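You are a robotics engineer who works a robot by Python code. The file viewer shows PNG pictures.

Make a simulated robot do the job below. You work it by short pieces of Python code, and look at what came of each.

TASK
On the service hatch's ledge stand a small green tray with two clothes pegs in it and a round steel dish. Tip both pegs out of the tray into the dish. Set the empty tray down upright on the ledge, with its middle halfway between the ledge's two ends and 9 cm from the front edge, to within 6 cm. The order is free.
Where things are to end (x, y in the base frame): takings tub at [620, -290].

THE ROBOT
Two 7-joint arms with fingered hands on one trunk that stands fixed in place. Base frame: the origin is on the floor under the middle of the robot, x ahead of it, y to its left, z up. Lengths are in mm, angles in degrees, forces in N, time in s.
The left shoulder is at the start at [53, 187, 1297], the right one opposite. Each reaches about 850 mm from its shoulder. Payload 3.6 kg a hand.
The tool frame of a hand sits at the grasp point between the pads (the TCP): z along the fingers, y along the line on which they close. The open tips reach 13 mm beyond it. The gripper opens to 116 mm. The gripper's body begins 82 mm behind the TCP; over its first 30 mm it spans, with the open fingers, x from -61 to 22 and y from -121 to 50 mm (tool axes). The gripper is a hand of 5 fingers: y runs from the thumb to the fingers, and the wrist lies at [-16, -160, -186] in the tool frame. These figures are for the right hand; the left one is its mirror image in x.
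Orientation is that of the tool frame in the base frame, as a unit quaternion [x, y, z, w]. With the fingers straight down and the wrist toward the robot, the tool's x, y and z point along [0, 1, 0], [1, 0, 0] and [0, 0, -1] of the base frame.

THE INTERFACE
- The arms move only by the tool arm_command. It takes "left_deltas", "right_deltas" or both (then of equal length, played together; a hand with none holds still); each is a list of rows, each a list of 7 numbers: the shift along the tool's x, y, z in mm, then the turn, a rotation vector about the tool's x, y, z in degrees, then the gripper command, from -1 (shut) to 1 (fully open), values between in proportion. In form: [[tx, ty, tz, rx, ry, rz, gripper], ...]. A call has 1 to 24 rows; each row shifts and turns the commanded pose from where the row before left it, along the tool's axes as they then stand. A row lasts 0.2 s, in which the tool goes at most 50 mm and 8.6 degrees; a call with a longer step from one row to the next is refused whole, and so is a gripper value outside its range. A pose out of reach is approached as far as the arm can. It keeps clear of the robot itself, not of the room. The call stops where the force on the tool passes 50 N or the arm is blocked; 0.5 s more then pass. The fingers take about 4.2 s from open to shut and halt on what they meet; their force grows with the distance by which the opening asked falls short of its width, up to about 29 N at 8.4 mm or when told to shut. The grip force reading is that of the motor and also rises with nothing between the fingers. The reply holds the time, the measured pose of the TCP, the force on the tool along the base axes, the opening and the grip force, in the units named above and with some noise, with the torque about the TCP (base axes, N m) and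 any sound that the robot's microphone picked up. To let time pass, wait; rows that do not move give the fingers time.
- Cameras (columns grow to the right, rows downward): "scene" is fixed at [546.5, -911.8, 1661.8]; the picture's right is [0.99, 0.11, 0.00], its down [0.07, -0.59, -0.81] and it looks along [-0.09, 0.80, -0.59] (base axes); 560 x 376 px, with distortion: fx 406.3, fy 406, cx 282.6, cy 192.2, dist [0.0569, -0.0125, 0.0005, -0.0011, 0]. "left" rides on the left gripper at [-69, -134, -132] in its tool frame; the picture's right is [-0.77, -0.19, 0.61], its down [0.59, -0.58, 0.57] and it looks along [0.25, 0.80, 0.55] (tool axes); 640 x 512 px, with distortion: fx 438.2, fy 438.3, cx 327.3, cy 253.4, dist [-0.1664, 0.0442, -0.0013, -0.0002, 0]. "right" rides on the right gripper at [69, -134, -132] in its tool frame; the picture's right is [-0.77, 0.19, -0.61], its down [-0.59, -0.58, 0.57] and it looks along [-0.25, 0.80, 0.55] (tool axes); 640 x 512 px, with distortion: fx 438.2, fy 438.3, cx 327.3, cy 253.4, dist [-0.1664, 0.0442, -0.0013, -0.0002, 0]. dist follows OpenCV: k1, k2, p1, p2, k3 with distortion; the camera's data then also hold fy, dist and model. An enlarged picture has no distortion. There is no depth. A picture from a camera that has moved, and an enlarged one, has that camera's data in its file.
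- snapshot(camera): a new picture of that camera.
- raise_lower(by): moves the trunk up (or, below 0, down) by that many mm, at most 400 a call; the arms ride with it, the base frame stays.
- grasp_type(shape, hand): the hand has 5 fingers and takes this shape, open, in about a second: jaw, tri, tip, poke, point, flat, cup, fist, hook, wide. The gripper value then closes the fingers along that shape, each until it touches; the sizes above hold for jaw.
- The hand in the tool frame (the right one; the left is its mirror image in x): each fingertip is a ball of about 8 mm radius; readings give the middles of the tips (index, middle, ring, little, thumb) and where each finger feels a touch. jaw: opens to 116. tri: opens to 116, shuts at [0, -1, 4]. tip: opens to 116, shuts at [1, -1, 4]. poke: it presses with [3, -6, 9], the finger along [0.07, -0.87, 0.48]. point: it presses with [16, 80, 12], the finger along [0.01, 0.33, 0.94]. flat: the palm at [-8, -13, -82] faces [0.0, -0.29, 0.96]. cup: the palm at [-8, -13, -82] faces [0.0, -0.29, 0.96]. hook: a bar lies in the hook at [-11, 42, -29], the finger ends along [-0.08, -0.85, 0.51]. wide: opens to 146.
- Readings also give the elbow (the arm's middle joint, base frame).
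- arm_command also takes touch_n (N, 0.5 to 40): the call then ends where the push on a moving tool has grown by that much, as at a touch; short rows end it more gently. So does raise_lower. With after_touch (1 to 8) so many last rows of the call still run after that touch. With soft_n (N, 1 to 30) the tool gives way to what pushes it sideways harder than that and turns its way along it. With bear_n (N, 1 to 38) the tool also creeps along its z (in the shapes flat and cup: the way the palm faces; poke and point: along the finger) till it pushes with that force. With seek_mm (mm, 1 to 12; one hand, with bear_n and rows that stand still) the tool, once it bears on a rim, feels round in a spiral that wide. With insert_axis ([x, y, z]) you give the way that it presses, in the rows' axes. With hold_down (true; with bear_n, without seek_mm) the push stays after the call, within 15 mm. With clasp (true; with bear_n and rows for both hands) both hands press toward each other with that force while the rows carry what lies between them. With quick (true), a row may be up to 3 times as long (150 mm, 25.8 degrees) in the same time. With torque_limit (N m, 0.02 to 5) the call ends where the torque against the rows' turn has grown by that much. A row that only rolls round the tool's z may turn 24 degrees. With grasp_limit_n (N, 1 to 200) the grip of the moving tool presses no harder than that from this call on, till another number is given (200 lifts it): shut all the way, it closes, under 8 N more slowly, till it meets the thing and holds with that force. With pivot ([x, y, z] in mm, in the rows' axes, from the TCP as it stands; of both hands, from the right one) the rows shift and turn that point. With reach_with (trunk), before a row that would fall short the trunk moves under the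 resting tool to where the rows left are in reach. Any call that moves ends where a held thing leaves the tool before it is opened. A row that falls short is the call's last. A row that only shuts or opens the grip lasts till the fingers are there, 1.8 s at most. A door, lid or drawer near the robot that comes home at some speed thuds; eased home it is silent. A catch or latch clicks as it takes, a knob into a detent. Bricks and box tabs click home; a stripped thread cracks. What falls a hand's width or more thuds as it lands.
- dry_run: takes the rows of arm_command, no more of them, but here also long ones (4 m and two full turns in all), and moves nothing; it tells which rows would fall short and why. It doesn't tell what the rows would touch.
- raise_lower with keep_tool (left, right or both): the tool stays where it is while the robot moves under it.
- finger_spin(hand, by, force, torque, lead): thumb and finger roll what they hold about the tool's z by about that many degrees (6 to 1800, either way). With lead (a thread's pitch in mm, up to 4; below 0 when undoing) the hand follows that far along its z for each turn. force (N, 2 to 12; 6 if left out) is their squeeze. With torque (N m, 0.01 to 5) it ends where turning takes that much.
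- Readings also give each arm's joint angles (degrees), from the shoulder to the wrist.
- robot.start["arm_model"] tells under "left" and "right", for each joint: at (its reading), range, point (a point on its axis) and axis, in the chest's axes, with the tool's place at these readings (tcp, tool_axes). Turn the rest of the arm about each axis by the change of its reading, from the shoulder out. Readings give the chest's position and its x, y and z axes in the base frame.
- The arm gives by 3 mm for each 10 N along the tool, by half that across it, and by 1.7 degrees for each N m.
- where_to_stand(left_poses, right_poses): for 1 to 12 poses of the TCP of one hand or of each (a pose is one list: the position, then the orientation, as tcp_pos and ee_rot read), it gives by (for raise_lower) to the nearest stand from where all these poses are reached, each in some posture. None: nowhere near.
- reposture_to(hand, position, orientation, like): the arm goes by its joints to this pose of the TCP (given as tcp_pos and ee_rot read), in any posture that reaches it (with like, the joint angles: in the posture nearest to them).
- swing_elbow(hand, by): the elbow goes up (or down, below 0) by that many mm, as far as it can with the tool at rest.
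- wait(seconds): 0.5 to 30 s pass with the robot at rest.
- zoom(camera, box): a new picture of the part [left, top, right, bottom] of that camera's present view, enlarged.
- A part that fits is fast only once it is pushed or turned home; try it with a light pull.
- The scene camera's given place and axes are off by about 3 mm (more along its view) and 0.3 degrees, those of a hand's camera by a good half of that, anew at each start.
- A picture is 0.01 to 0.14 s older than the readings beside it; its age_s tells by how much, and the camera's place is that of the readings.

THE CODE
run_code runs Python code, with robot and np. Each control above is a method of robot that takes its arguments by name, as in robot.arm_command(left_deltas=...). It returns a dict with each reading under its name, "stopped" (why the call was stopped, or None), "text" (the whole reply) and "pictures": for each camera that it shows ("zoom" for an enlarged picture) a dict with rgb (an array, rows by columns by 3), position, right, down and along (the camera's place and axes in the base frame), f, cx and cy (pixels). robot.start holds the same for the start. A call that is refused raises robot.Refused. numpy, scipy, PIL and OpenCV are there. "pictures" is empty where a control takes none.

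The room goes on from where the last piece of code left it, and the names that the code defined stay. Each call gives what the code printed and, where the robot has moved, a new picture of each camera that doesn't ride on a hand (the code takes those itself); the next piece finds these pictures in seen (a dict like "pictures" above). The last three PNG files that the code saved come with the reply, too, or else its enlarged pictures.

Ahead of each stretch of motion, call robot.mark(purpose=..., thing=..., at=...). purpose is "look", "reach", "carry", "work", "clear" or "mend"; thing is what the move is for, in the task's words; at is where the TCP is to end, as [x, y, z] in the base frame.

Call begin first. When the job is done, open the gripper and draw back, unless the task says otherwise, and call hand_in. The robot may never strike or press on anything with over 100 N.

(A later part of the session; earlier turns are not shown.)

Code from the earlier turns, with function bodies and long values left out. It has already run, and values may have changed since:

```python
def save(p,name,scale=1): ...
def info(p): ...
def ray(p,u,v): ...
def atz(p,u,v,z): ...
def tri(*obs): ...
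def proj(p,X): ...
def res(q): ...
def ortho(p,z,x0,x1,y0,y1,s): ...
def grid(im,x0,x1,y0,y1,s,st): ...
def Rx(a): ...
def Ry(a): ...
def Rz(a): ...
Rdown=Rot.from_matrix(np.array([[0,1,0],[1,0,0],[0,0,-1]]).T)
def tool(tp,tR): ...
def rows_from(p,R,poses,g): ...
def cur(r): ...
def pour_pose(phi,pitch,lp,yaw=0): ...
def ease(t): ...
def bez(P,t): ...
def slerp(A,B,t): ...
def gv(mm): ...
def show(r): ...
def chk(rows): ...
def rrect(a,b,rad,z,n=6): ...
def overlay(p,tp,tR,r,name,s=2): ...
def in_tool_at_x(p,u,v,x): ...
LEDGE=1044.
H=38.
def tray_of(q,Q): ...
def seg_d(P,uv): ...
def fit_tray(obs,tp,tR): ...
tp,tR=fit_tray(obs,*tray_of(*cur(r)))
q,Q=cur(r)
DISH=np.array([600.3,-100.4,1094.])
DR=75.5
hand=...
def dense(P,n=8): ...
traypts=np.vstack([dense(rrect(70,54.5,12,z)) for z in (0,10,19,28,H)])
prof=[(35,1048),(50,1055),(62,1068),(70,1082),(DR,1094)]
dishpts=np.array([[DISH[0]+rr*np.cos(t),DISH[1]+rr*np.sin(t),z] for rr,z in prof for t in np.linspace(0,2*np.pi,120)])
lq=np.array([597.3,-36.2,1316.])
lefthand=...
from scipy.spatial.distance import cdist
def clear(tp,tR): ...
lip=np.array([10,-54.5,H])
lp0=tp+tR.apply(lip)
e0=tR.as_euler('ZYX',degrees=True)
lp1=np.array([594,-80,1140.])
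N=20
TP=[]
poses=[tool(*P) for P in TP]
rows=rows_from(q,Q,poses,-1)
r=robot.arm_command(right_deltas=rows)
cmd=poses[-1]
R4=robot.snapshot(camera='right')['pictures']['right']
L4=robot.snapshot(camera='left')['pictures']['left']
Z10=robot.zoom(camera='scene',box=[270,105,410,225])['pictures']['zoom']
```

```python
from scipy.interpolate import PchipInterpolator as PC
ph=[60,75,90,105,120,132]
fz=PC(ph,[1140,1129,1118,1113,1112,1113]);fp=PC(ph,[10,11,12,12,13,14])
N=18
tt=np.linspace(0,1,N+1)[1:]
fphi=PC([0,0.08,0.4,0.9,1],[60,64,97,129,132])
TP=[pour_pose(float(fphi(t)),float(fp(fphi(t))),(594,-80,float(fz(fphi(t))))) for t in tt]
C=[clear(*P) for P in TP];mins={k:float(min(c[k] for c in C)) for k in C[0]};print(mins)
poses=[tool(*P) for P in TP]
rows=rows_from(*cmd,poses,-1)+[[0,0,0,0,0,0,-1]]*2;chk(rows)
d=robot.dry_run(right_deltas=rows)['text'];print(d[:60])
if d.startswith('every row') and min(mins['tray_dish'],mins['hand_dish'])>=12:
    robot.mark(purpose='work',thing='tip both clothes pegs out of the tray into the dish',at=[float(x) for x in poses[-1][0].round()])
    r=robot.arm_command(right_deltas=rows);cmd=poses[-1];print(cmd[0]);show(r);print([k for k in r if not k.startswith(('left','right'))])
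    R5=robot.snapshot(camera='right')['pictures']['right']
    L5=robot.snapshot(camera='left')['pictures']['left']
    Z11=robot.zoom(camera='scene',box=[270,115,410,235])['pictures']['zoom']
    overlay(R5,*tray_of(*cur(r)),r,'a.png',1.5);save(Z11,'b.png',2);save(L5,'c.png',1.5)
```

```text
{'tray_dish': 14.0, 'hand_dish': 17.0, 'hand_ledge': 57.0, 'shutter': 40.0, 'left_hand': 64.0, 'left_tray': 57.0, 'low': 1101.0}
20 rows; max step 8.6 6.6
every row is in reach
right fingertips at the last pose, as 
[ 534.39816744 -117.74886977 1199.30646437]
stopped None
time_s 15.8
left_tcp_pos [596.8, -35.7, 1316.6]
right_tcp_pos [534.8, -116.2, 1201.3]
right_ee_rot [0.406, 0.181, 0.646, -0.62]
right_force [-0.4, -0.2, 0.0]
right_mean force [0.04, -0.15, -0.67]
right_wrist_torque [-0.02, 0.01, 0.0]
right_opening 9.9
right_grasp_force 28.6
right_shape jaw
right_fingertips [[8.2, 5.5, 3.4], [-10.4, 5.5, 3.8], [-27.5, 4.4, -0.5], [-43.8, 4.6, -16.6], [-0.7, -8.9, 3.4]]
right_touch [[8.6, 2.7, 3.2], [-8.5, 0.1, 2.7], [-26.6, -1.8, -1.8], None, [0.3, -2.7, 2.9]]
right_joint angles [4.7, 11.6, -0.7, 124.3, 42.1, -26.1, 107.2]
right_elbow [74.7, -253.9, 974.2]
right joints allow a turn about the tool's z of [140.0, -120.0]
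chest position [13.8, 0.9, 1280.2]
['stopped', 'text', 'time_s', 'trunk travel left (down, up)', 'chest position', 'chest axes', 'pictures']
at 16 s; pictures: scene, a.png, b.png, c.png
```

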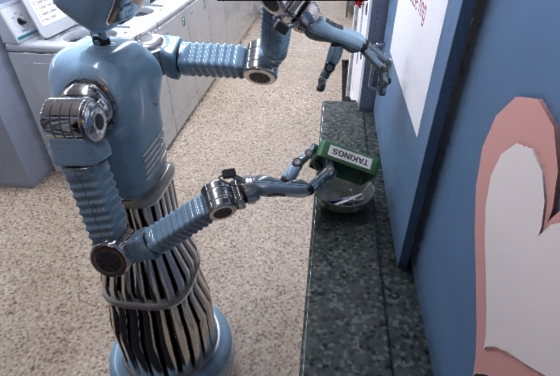

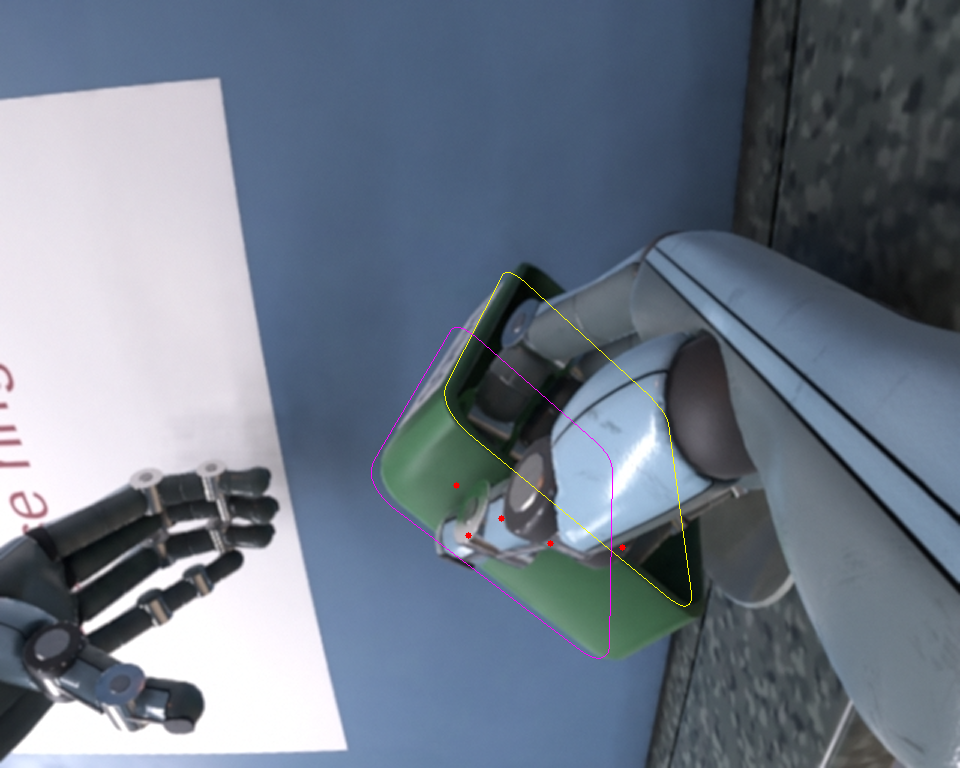

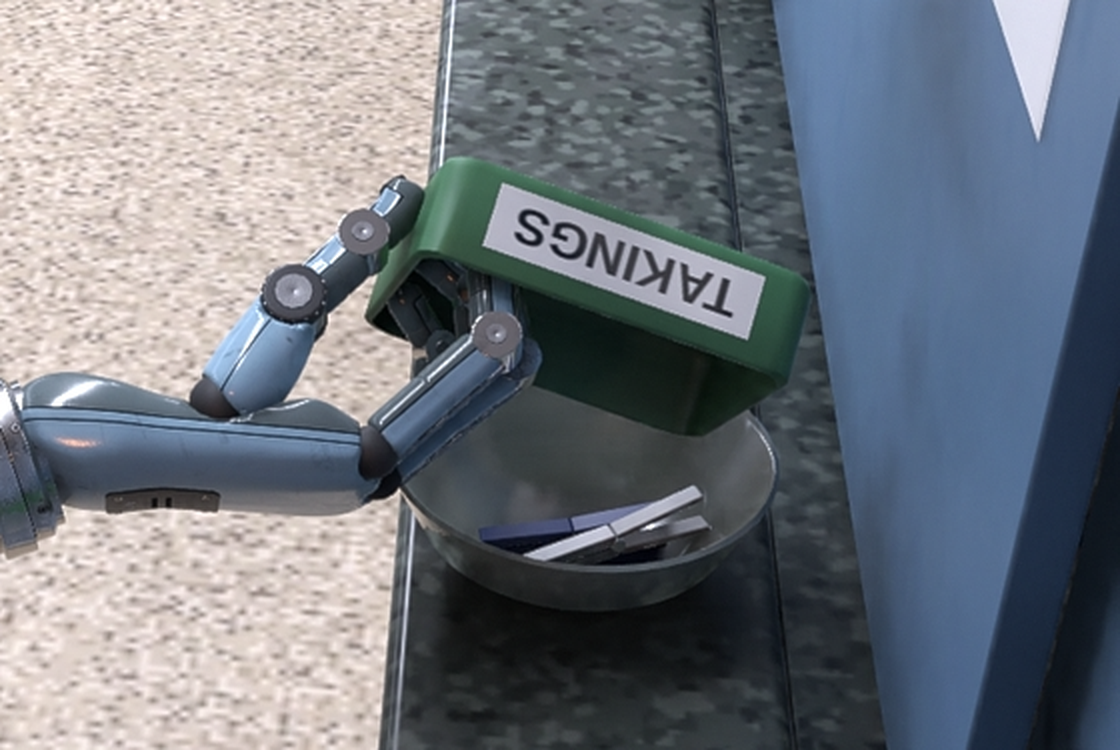

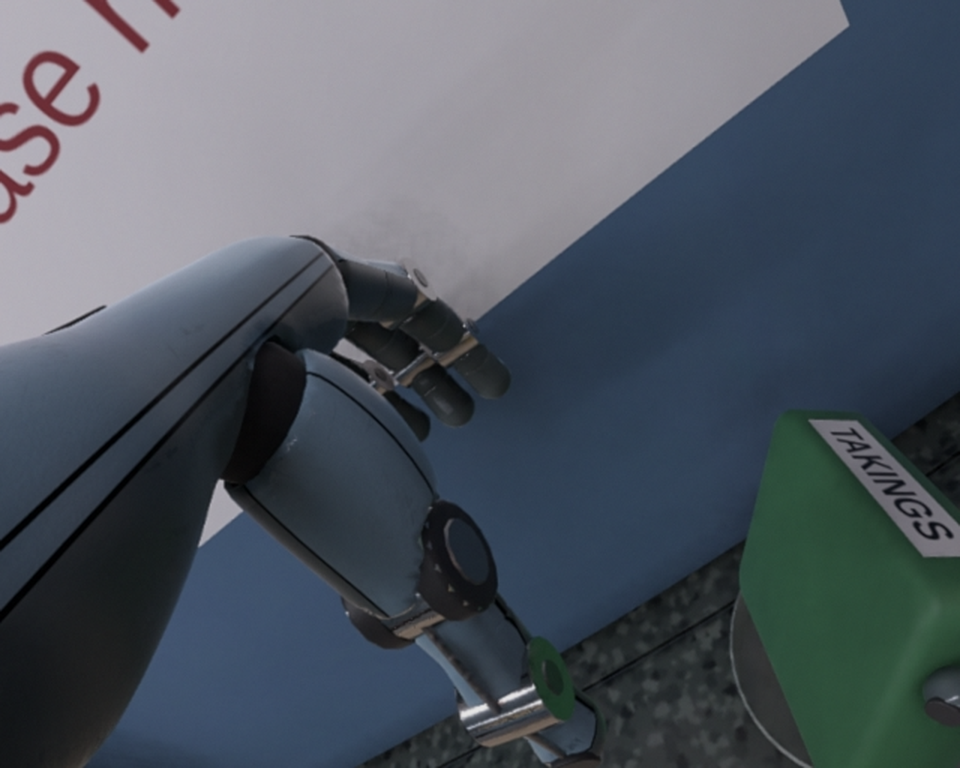

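```python
ctr=np.array([0,0,H/2])
tpA,tRA=TP[-1];cA=tpA+tRA.apply(ctr);print(cA)
cB=np.array([619,-290,LEDGE+H/2+20])
N=24
v=np.array([2,4.5,7]+[8]*13+[7,5,3,1.2]+[0]*4);w=np.cumsum(v)/v.sum()
TP2=[]
for i in range(N):
    t=(i+1)/N
    c=bez([cA,cA+[0,-5,60],[600,-230,1200],cB+[0,-5,105],cB],0.35*t+0.65*ease(t))
    R=Ry(14*(1-w[i]))*Rx(132*(1-w[i]))
    TP2.append((c-R.apply(ctr),R))
for P in TP2[::2]+TP2[-1:]: print(P[1].as_euler('ZYX',degrees=True).round(),tool(*P)[0].round(),{k:float(v) for k,v in clear(*P).items()})
C=[clear(*P) for P in TP2];mins={k:float(min(c[k] for c in C)) for k in C[0]};print(mins)
poses=[tool(*P) for P in TP2]
rows=rows_from(*cmd,poses,-1);chk(rows)
d=robot.dry_run(right_deltas=rows)['text'];print(d[:60])
if d.startswith('every row') and min(mins['tray_dish'],mins['hand_dish'],mins['shutter'])>=17 and min(mins['left_hand'],mins['left_tray'])>35:
    robot.mark(purpose='carry',thing='empty green tray',at=[float(x) for x in (poses[-1][0]-[0,0,20]).round()])
    r=robot.arm_command(right_deltas=rows);cmd=poses[-1];print(cmd[0]);show(r)
    R6=robot.snapshot(camera='right')['pictures']['right']
    Z12=robot.zoom(camera='scene',box=[270,165,420,290])['pictures']['zoom']
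    overlay(R6,*tray_of(*cur(r)),r,'a.png');overlay(Z12,*tray_of(*cur(r)),r,'b.png')
```

```text
[ 597.17088605 -102.34786636 1167.05338427]
[  0.  14. 130.] [ 534. -118. 1204.] {'tray_dish': 26.0, 'hand_dish': 22.0, 'hand_ledge': 62.0, 'shutter': 40.0, 'left_hand': 131.0, 'left_tray': 104.0, 'low': 1105.0}
[  0.  13. 119.] [ 534. -118. 1215.] {'tray_dish': 32.0, 'hand_dish': 40.0, 'hand_ledge': 80.0, 'shutter': 40.0, 'left_hand': 123.0, 'left_tray': 92.0, 'low': 1113.0}
[  0.  11. 103.] [ 534. -124. 1226.] {'tray_dish': 37.0, 'hand_dish': 65.0, 'hand_ledge': 107.0, 'shutter': 41.0, 'left_hand': 119.0, 'left_tray': 83.0, 'low': 1125.0}
[-0.  9. 87.] [ 534. -137. 1232.] {'tray_dish': 43.0, 'hand_dish': 84.0, 'hand_ledge': 132.0, 'shutter': 41.0, 'left_hand': 124.0, 'left_tray': 86.0, 'low': 1135.0}
[-0.  8. 71.] [ 535. -158. 1232.] {'tray_dish': 43.0, 'hand_dish': 96.0, 'hand_ledge': 142.0, 'shutter': 40.0, 'left_hand': 129.0, 'left_tray': 101.0, 'low': 1137.0}
[-0.  6. 55.] [ 537. -184. 1224.] {'tray_dish': 59.0, 'hand_dish': 110.0, 'hand_ledge': 145.0, 'shutter': 38.0, 'left_hand': 123.0, 'left_tray': 125.0, 'low': 1137.0}
[ 0.  4. 40.] [ 539. -210. 1209.] {'tray_dish': 93.0, 'hand_dish': 117.0, 'hand_ledge': 142.0, 'shutter': 36.0, 'left_hand': 123.0, 'left_tray': 156.0, 'low': 1136.0}
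[ 0.  3. 24.] [ 543. -233. 1188.] {'tray_dish': 88.0, 'hand_dish': 120.0, 'hand_ledge': 134.0, 'shutter': 34.0, 'left_hand': 131.0, 'left_tray': 184.0, 'low': 1133.0}
[0. 1. 9.] [ 546. -251. 1161.] {'tray_dish': 66.0, 'hand_dish': 120.0, 'hand_ledge': 117.0, 'shutter': 31.0, 'left_hand': 150.0, 'left_tray': 209.0, 'low': 1128.0}
[0. 0. 1.] [ 548. -262. 1135.] {'tray_dish': 58.0, 'hand_dish': 112.0, 'hand_ledge': 94.0, 'shutter': 29.0, 'left_hand': 177.0, 'left_tray': 234.0, 'low': 1113.0}
[0. 0. 0.] [ 550. -267. 1111.] {'tray_dish': 59.0, 'hand_dish': 105.0, 'hand_ledge': 71.0, 'shutter': 28.0, 'left_hand': 192.0, 'left_tray': 254.0, 'low': 1091.0}
[0. 0. 0.] [ 550. -268. 1091.] {'tray_dish': 60.0, 'hand_dish': 101.0, 'hand_ledge': 51.0, 'shutter': 27.0, 'left_hand': 206.0, 'left_tray': 268.0, 'low': 1071.0}
[0. 0. 0.] [ 550. -268. 1084.] {'tray_dish': 60.0, 'hand_dish': 100.0, 'hand_ledge': 44.0, 'shutter': 27.0, 'left_hand': 211.0, 'left_tray': 274.0, 'low': 1064.0}
{'tray_dish': 26.0, 'hand_dish': 22.0, 'hand_ledge': 44.0, 'shutter': 27.0, 'left_hand': 119.0, 'left_tray': 83.0, 'low': 1064.0}
24 rows; max step 16.1 7.9
every row is in reach
right fingertips at the last pose, as 
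[ 550.28917313 -267.72344875 1083.66619742]
stopped None
time_s 21.0
left_tcp_pos [596.9, -36.1, 1316.6]
right_tcp_pos [551.3, -266.7, 1084.5]
right_ee_rot [0.674, 0.735, 0.049, 0.051]
right_force [-0.7, 0.1, 0.0]
right_wrist_torque [-0.03, 0.02, 0.0]
right_opening 9.9
right_grasp_force 29.2
right_shape jaw
right_fingertips [[8.2, 5.5, 3.4], [-10.4, 5.5, 3.8], [-27.5, 4.4, -0.5], [-43.8, 4.6, -16.6], [-0.7, -8.9, 3.4]]
right_touch [[8.7, 2.5, 3.5], [-9.0, 0.2, 3.2], [-27.0, -2.7, -2.3], [-43.6, -2.0, -16.8], [-0.4, -3.1, 3.5]]
right_joint angles [27.3, 74.3, -23.0, 121.8, 39.4, -56.7, 49.8]
right_elbow [143.6, -480.2, 1212.6]
right joints allow a turn about the tool's z of [50.0, -20.0]
chest position [13.9, 0.6, 1279.9]
at 21 s; pictures: scene, a.png, b.png
```

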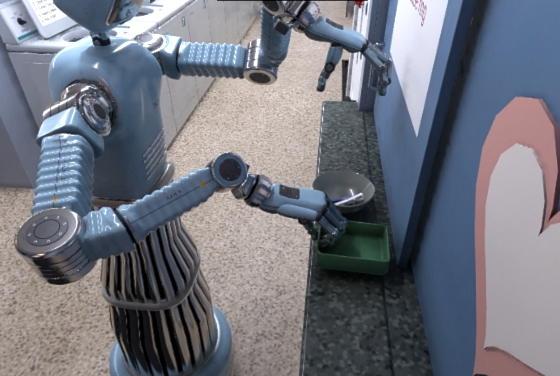

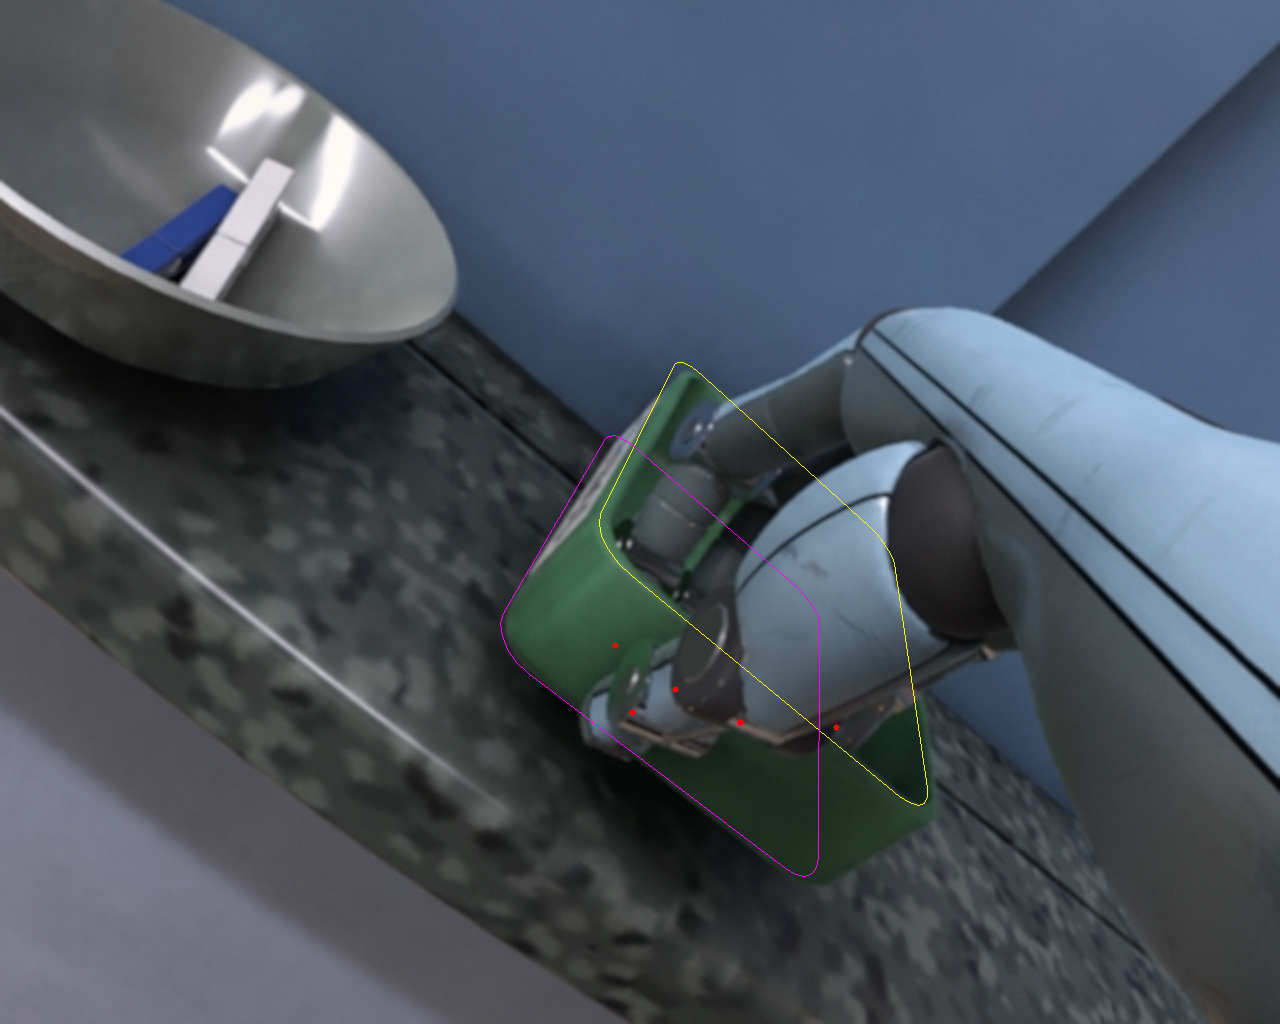

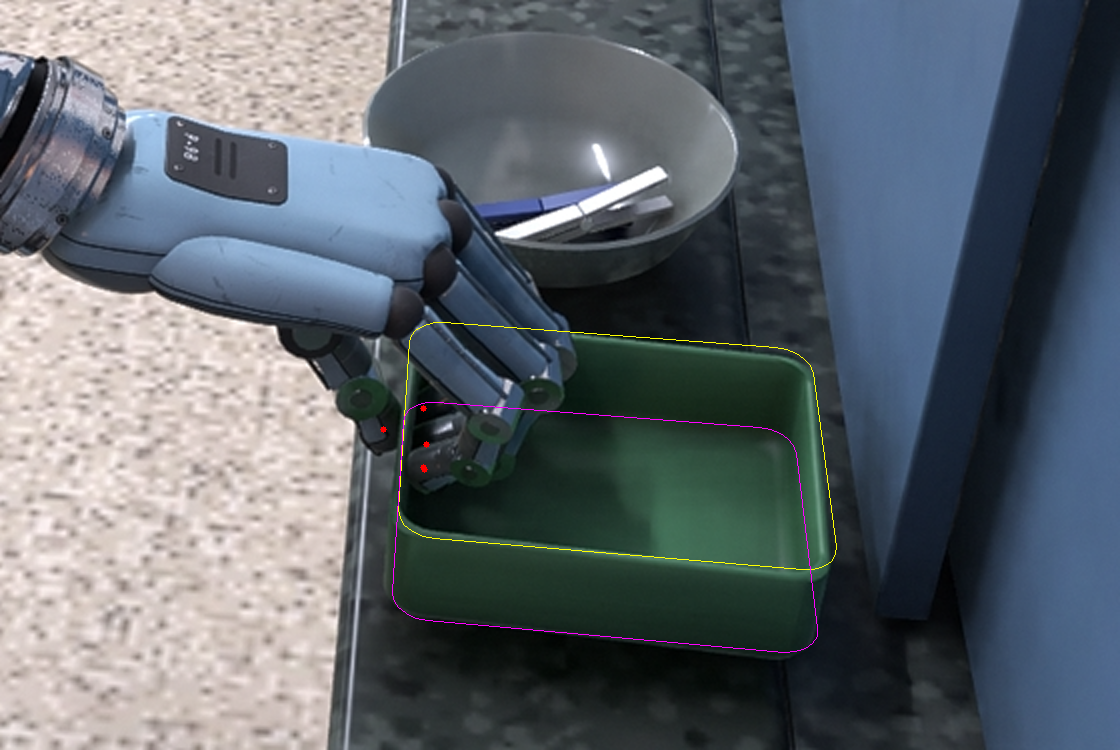

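```python
dz=np.cumsum([4,5,4,3,2,1.5,1.2,1,1])
poses=[(cmd[0]-[0,0,z],cmd[1]) for z in dz]
rows=rows_from(*cmd,poses,-1)
r=robot.arm_command(right_deltas=rows,touch_n=3.5);show(r)
R7=robot.snapshot(camera='right')['pictures']['right']
Z13=robot.zoom(camera='scene',box=[270,165,420,290])['pictures']['zoom']
overlay(R7,*tray_of(*cur(r)),r,'a.png',1.5);overlay(Z13,*tray_of(*cur(r)),r,'b.png')
```

```text
stopped None
time_s 23.1
left_tcp_pos [596.7, -35.9, 1316.8]
right_tcp_pos [550.2, -267.5, 1064.1]
right_ee_rot [0.674, 0.735, 0.051, 0.052]
right_force [-1.2, -0.1, 2.0]
right_wrist_torque [0.03, 0.04, 0.01]
right_opening 9.9
right_grasp_force 28.7
right_shape jaw
right_fingertips [[8.2, 5.5, 3.4], [-10.4, 5.5, 3.8], [-27.5, 4.4, -0.5], [-44.7, 3.7, -17.3], [-0.7, -8.9, 3.4]]
right_touch [[8.8, 2.4, 4.1], [-9.0, 0.1, 3.1], [-27.4, -2.7, -2.5], [-43.9, -2.2, -17.7], [-0.6, -4.2, 2.9]]
right_joint angles [25.3, 72.4, -23.9, 120.8, 36.1, -55.0, 50.0]
right_elbow [139.9, -478.6, 1199.7]
right joints allow a turn about the tool's z of [50.0, -20.0]
chest position [13.7, 0.7, 1279.9]
at 23 s; pictures: scene, a.png, b.png
```

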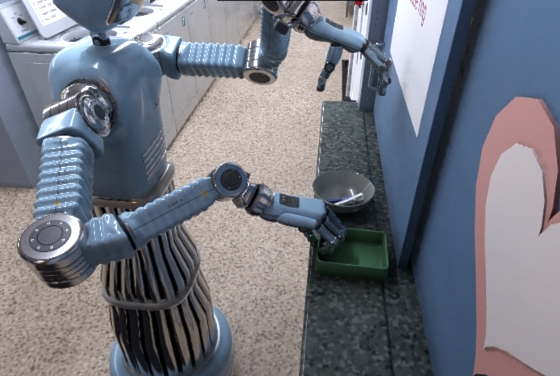

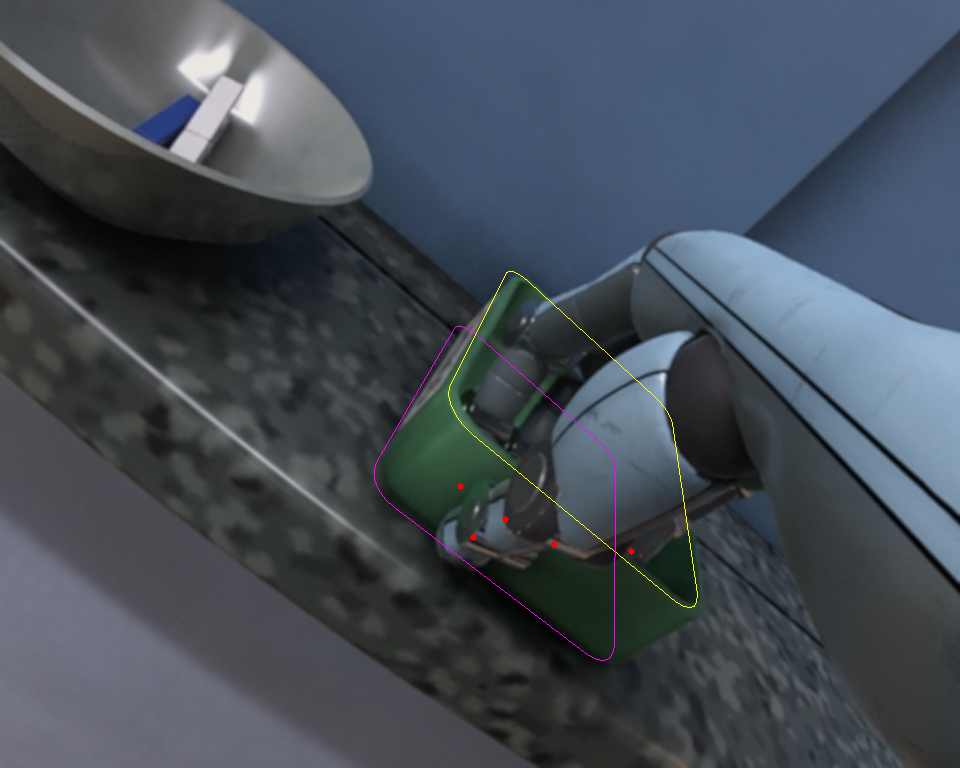

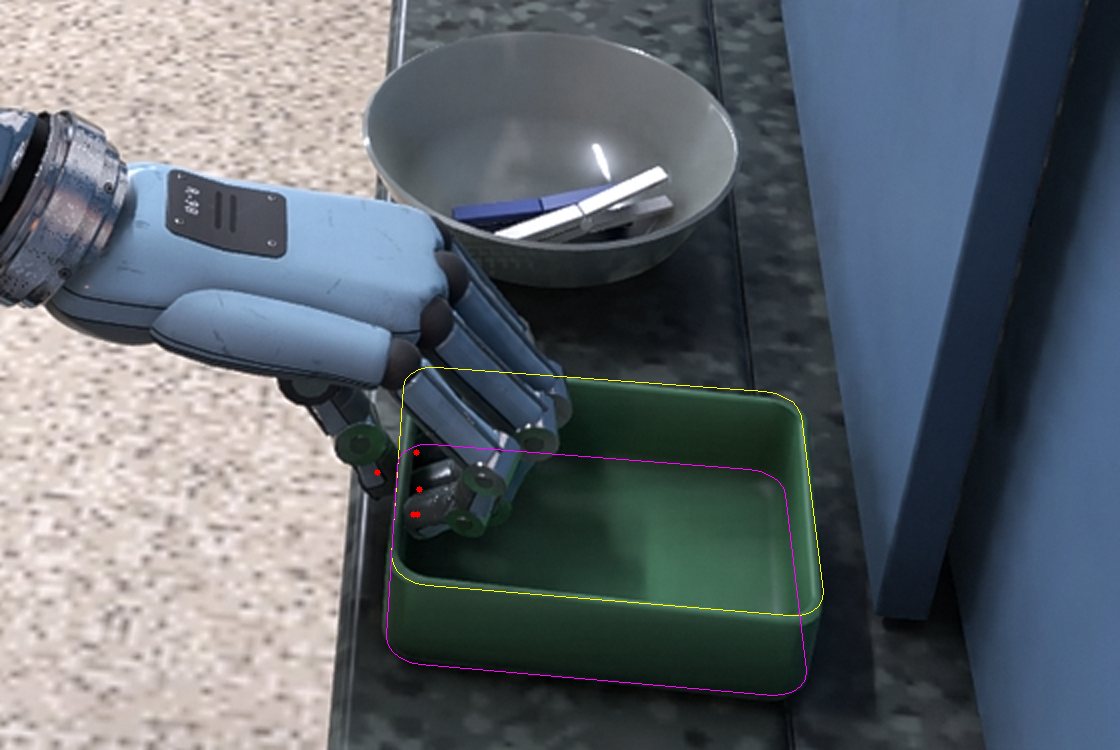

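```python
cmd=poses[-1]
end=np.array([440,-310,1215.])
N=13
poses=[cmd]+[(bez([cmd[0],cmd[0]+[0,0,85],cmd[0]+[-5,0,135],end],ease((i+1)/N)),cmd[1]) for i in range(N)]
g=[gv(26)]+[gv(34) if p[0][2]<1105 else 1 for p in poses[1:]]
print([p[0].round().tolist() for p in poses[:7]])
rows=rows_from(*cmd,poses,g);chk(rows)
d=robot.dry_run(right_deltas=rows)['text'];print(d[:200])
if d.startswith('every row'):
    robot.mark(purpose='clear',thing='empty green tray',at=end.tolist())
    r=robot.arm_command(right_deltas=rows);cmd=poses[-1];show(r)
    R8=robot.snapshot(camera='right')['pictures']['right']
    L8=robot.snapshot(camera='left')['pictures']['left']
    Z14=robot.zoom(camera='scene',box=[270,165,420,290])['pictures']['zoom']
    goal=(np.array([620,-290,LEDGE]),Rz(0))
    overlay(R8,*goal,None,'a.png',1.5);overlay(Z14,*goal,None,'b.png');save(L8,'c.png',1.5)
```

```text
[[550.0, -268.0, 1061.0], [550.0, -268.0, 1065.0], [550.0, -268.0, 1077.0], [550.0, -268.0, 1094.0], [548.0, -268.0, 1113.0], [545.0, -269.0, 1134.0], [539.0, -271.0, 1154.0]]
14 rows; max step 22.7 0.0
every row is in reach
right fingertips at the last pose, as now bent (base frame): [[446.0, -301.0, 1213.0], [447.0, -319.0, 1213.0], [446.0, -336.0, 1218.0], [446.0, -354.0, 1234.0], [432.0, -310.0, 
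stopped None
time_s 27.1
left_tcp_pos [596.7, -36.4, 1316.7]
right_tcp_pos [439.6, -309.8, 1216.4]
right_ee_rot [0.671, 0.738, 0.053, 0.054]
right_force [-0.6, 0.5, 0.2]
right_wrist_torque [0.0, -0.02, 0.03]
right_opening 115.2
right_grasp_force 0.0
right_shape jaw
right_fingertips [[8.3, 65.1, 3.8], [-10.0, 66.1, 3.9], [-28.3, 65.8, -0.5], [-44.5, 65.2, -19.0], [0.8, -67.0, 4.2]]
right_joint angles [-8.0, 86.6, 33.9, 134.3, 69.9, -63.9, 40.0]
right_elbow [41.8, -503.0, 1275.1]
right joints allow a turn about the tool's z of [90.0, -110.0]
chest position [13.8, 0.3, 1280.1]
at 27 s; pictures: scene, a.png, b.png, c.png
```

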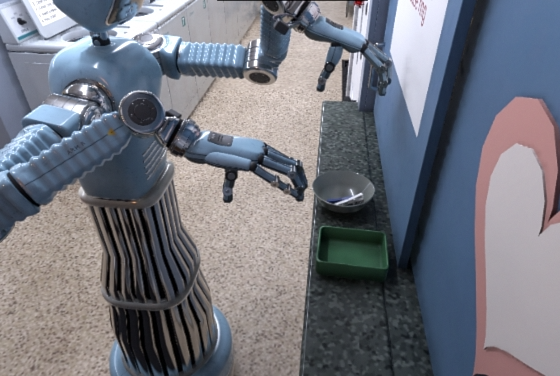

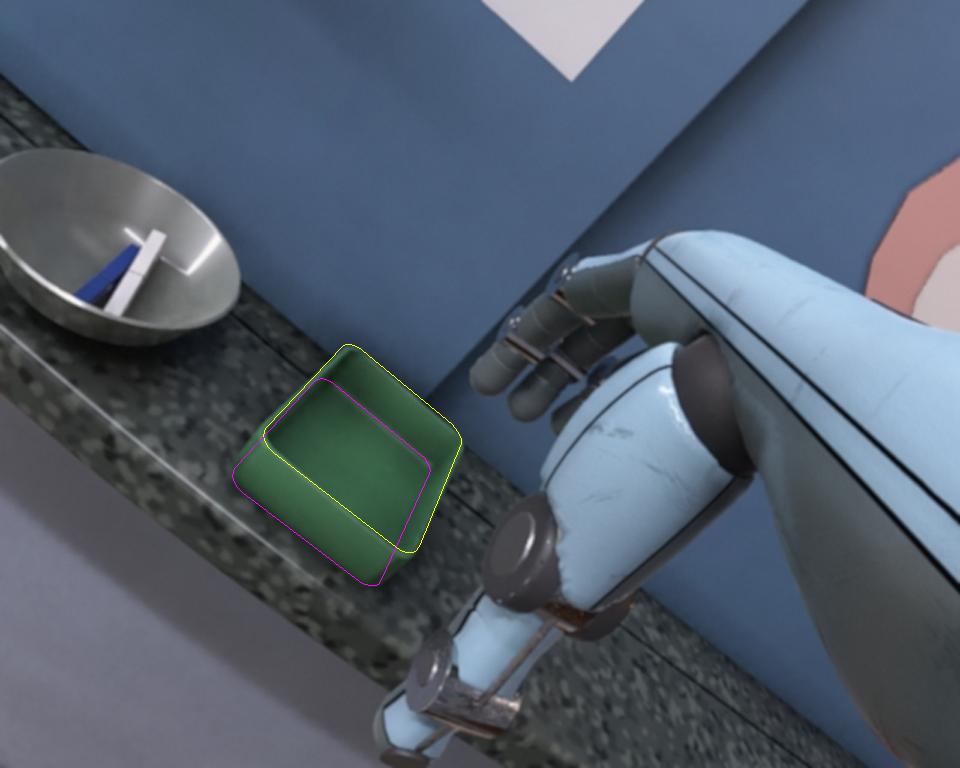

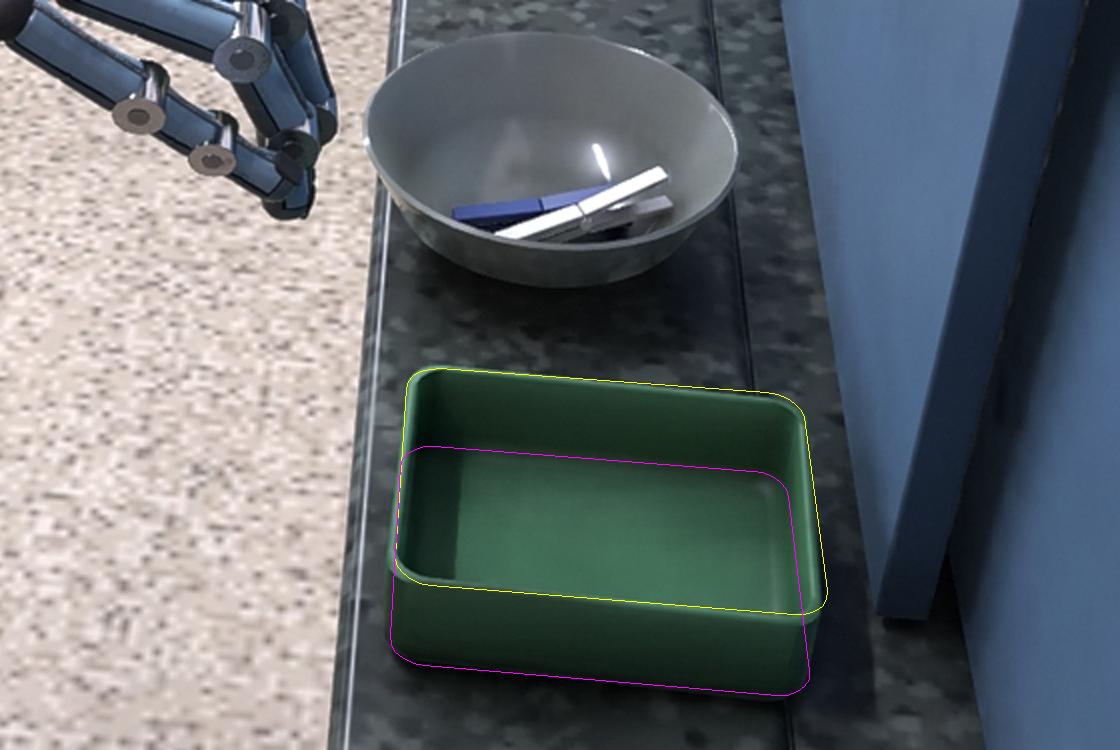

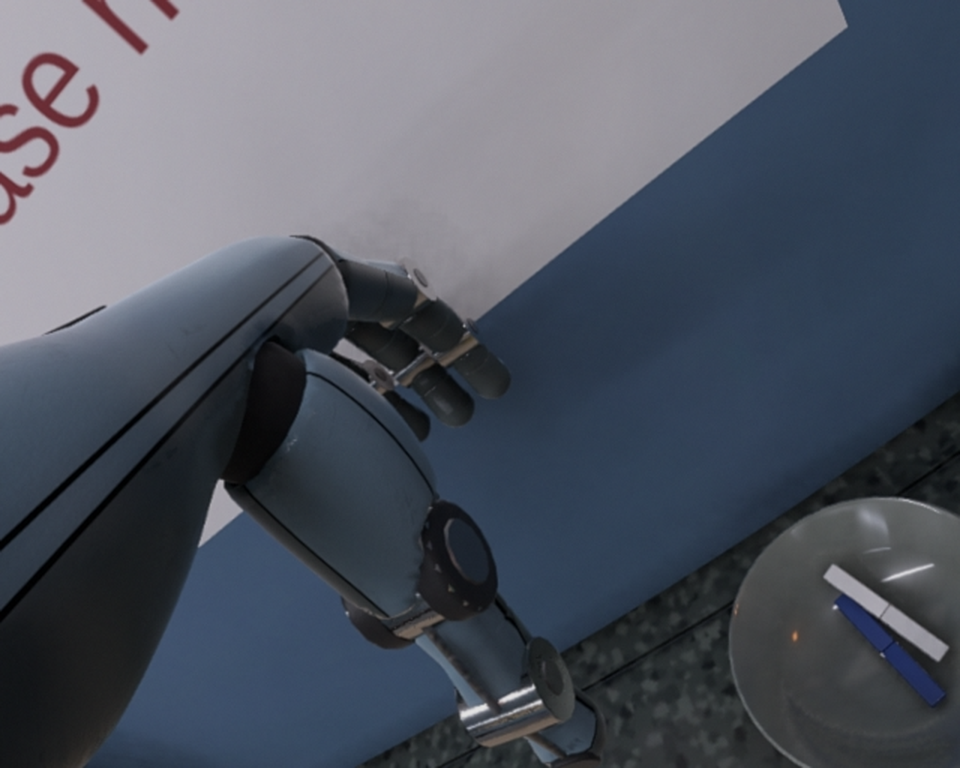

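Request:
hand_in()

```text
Handed in.
```

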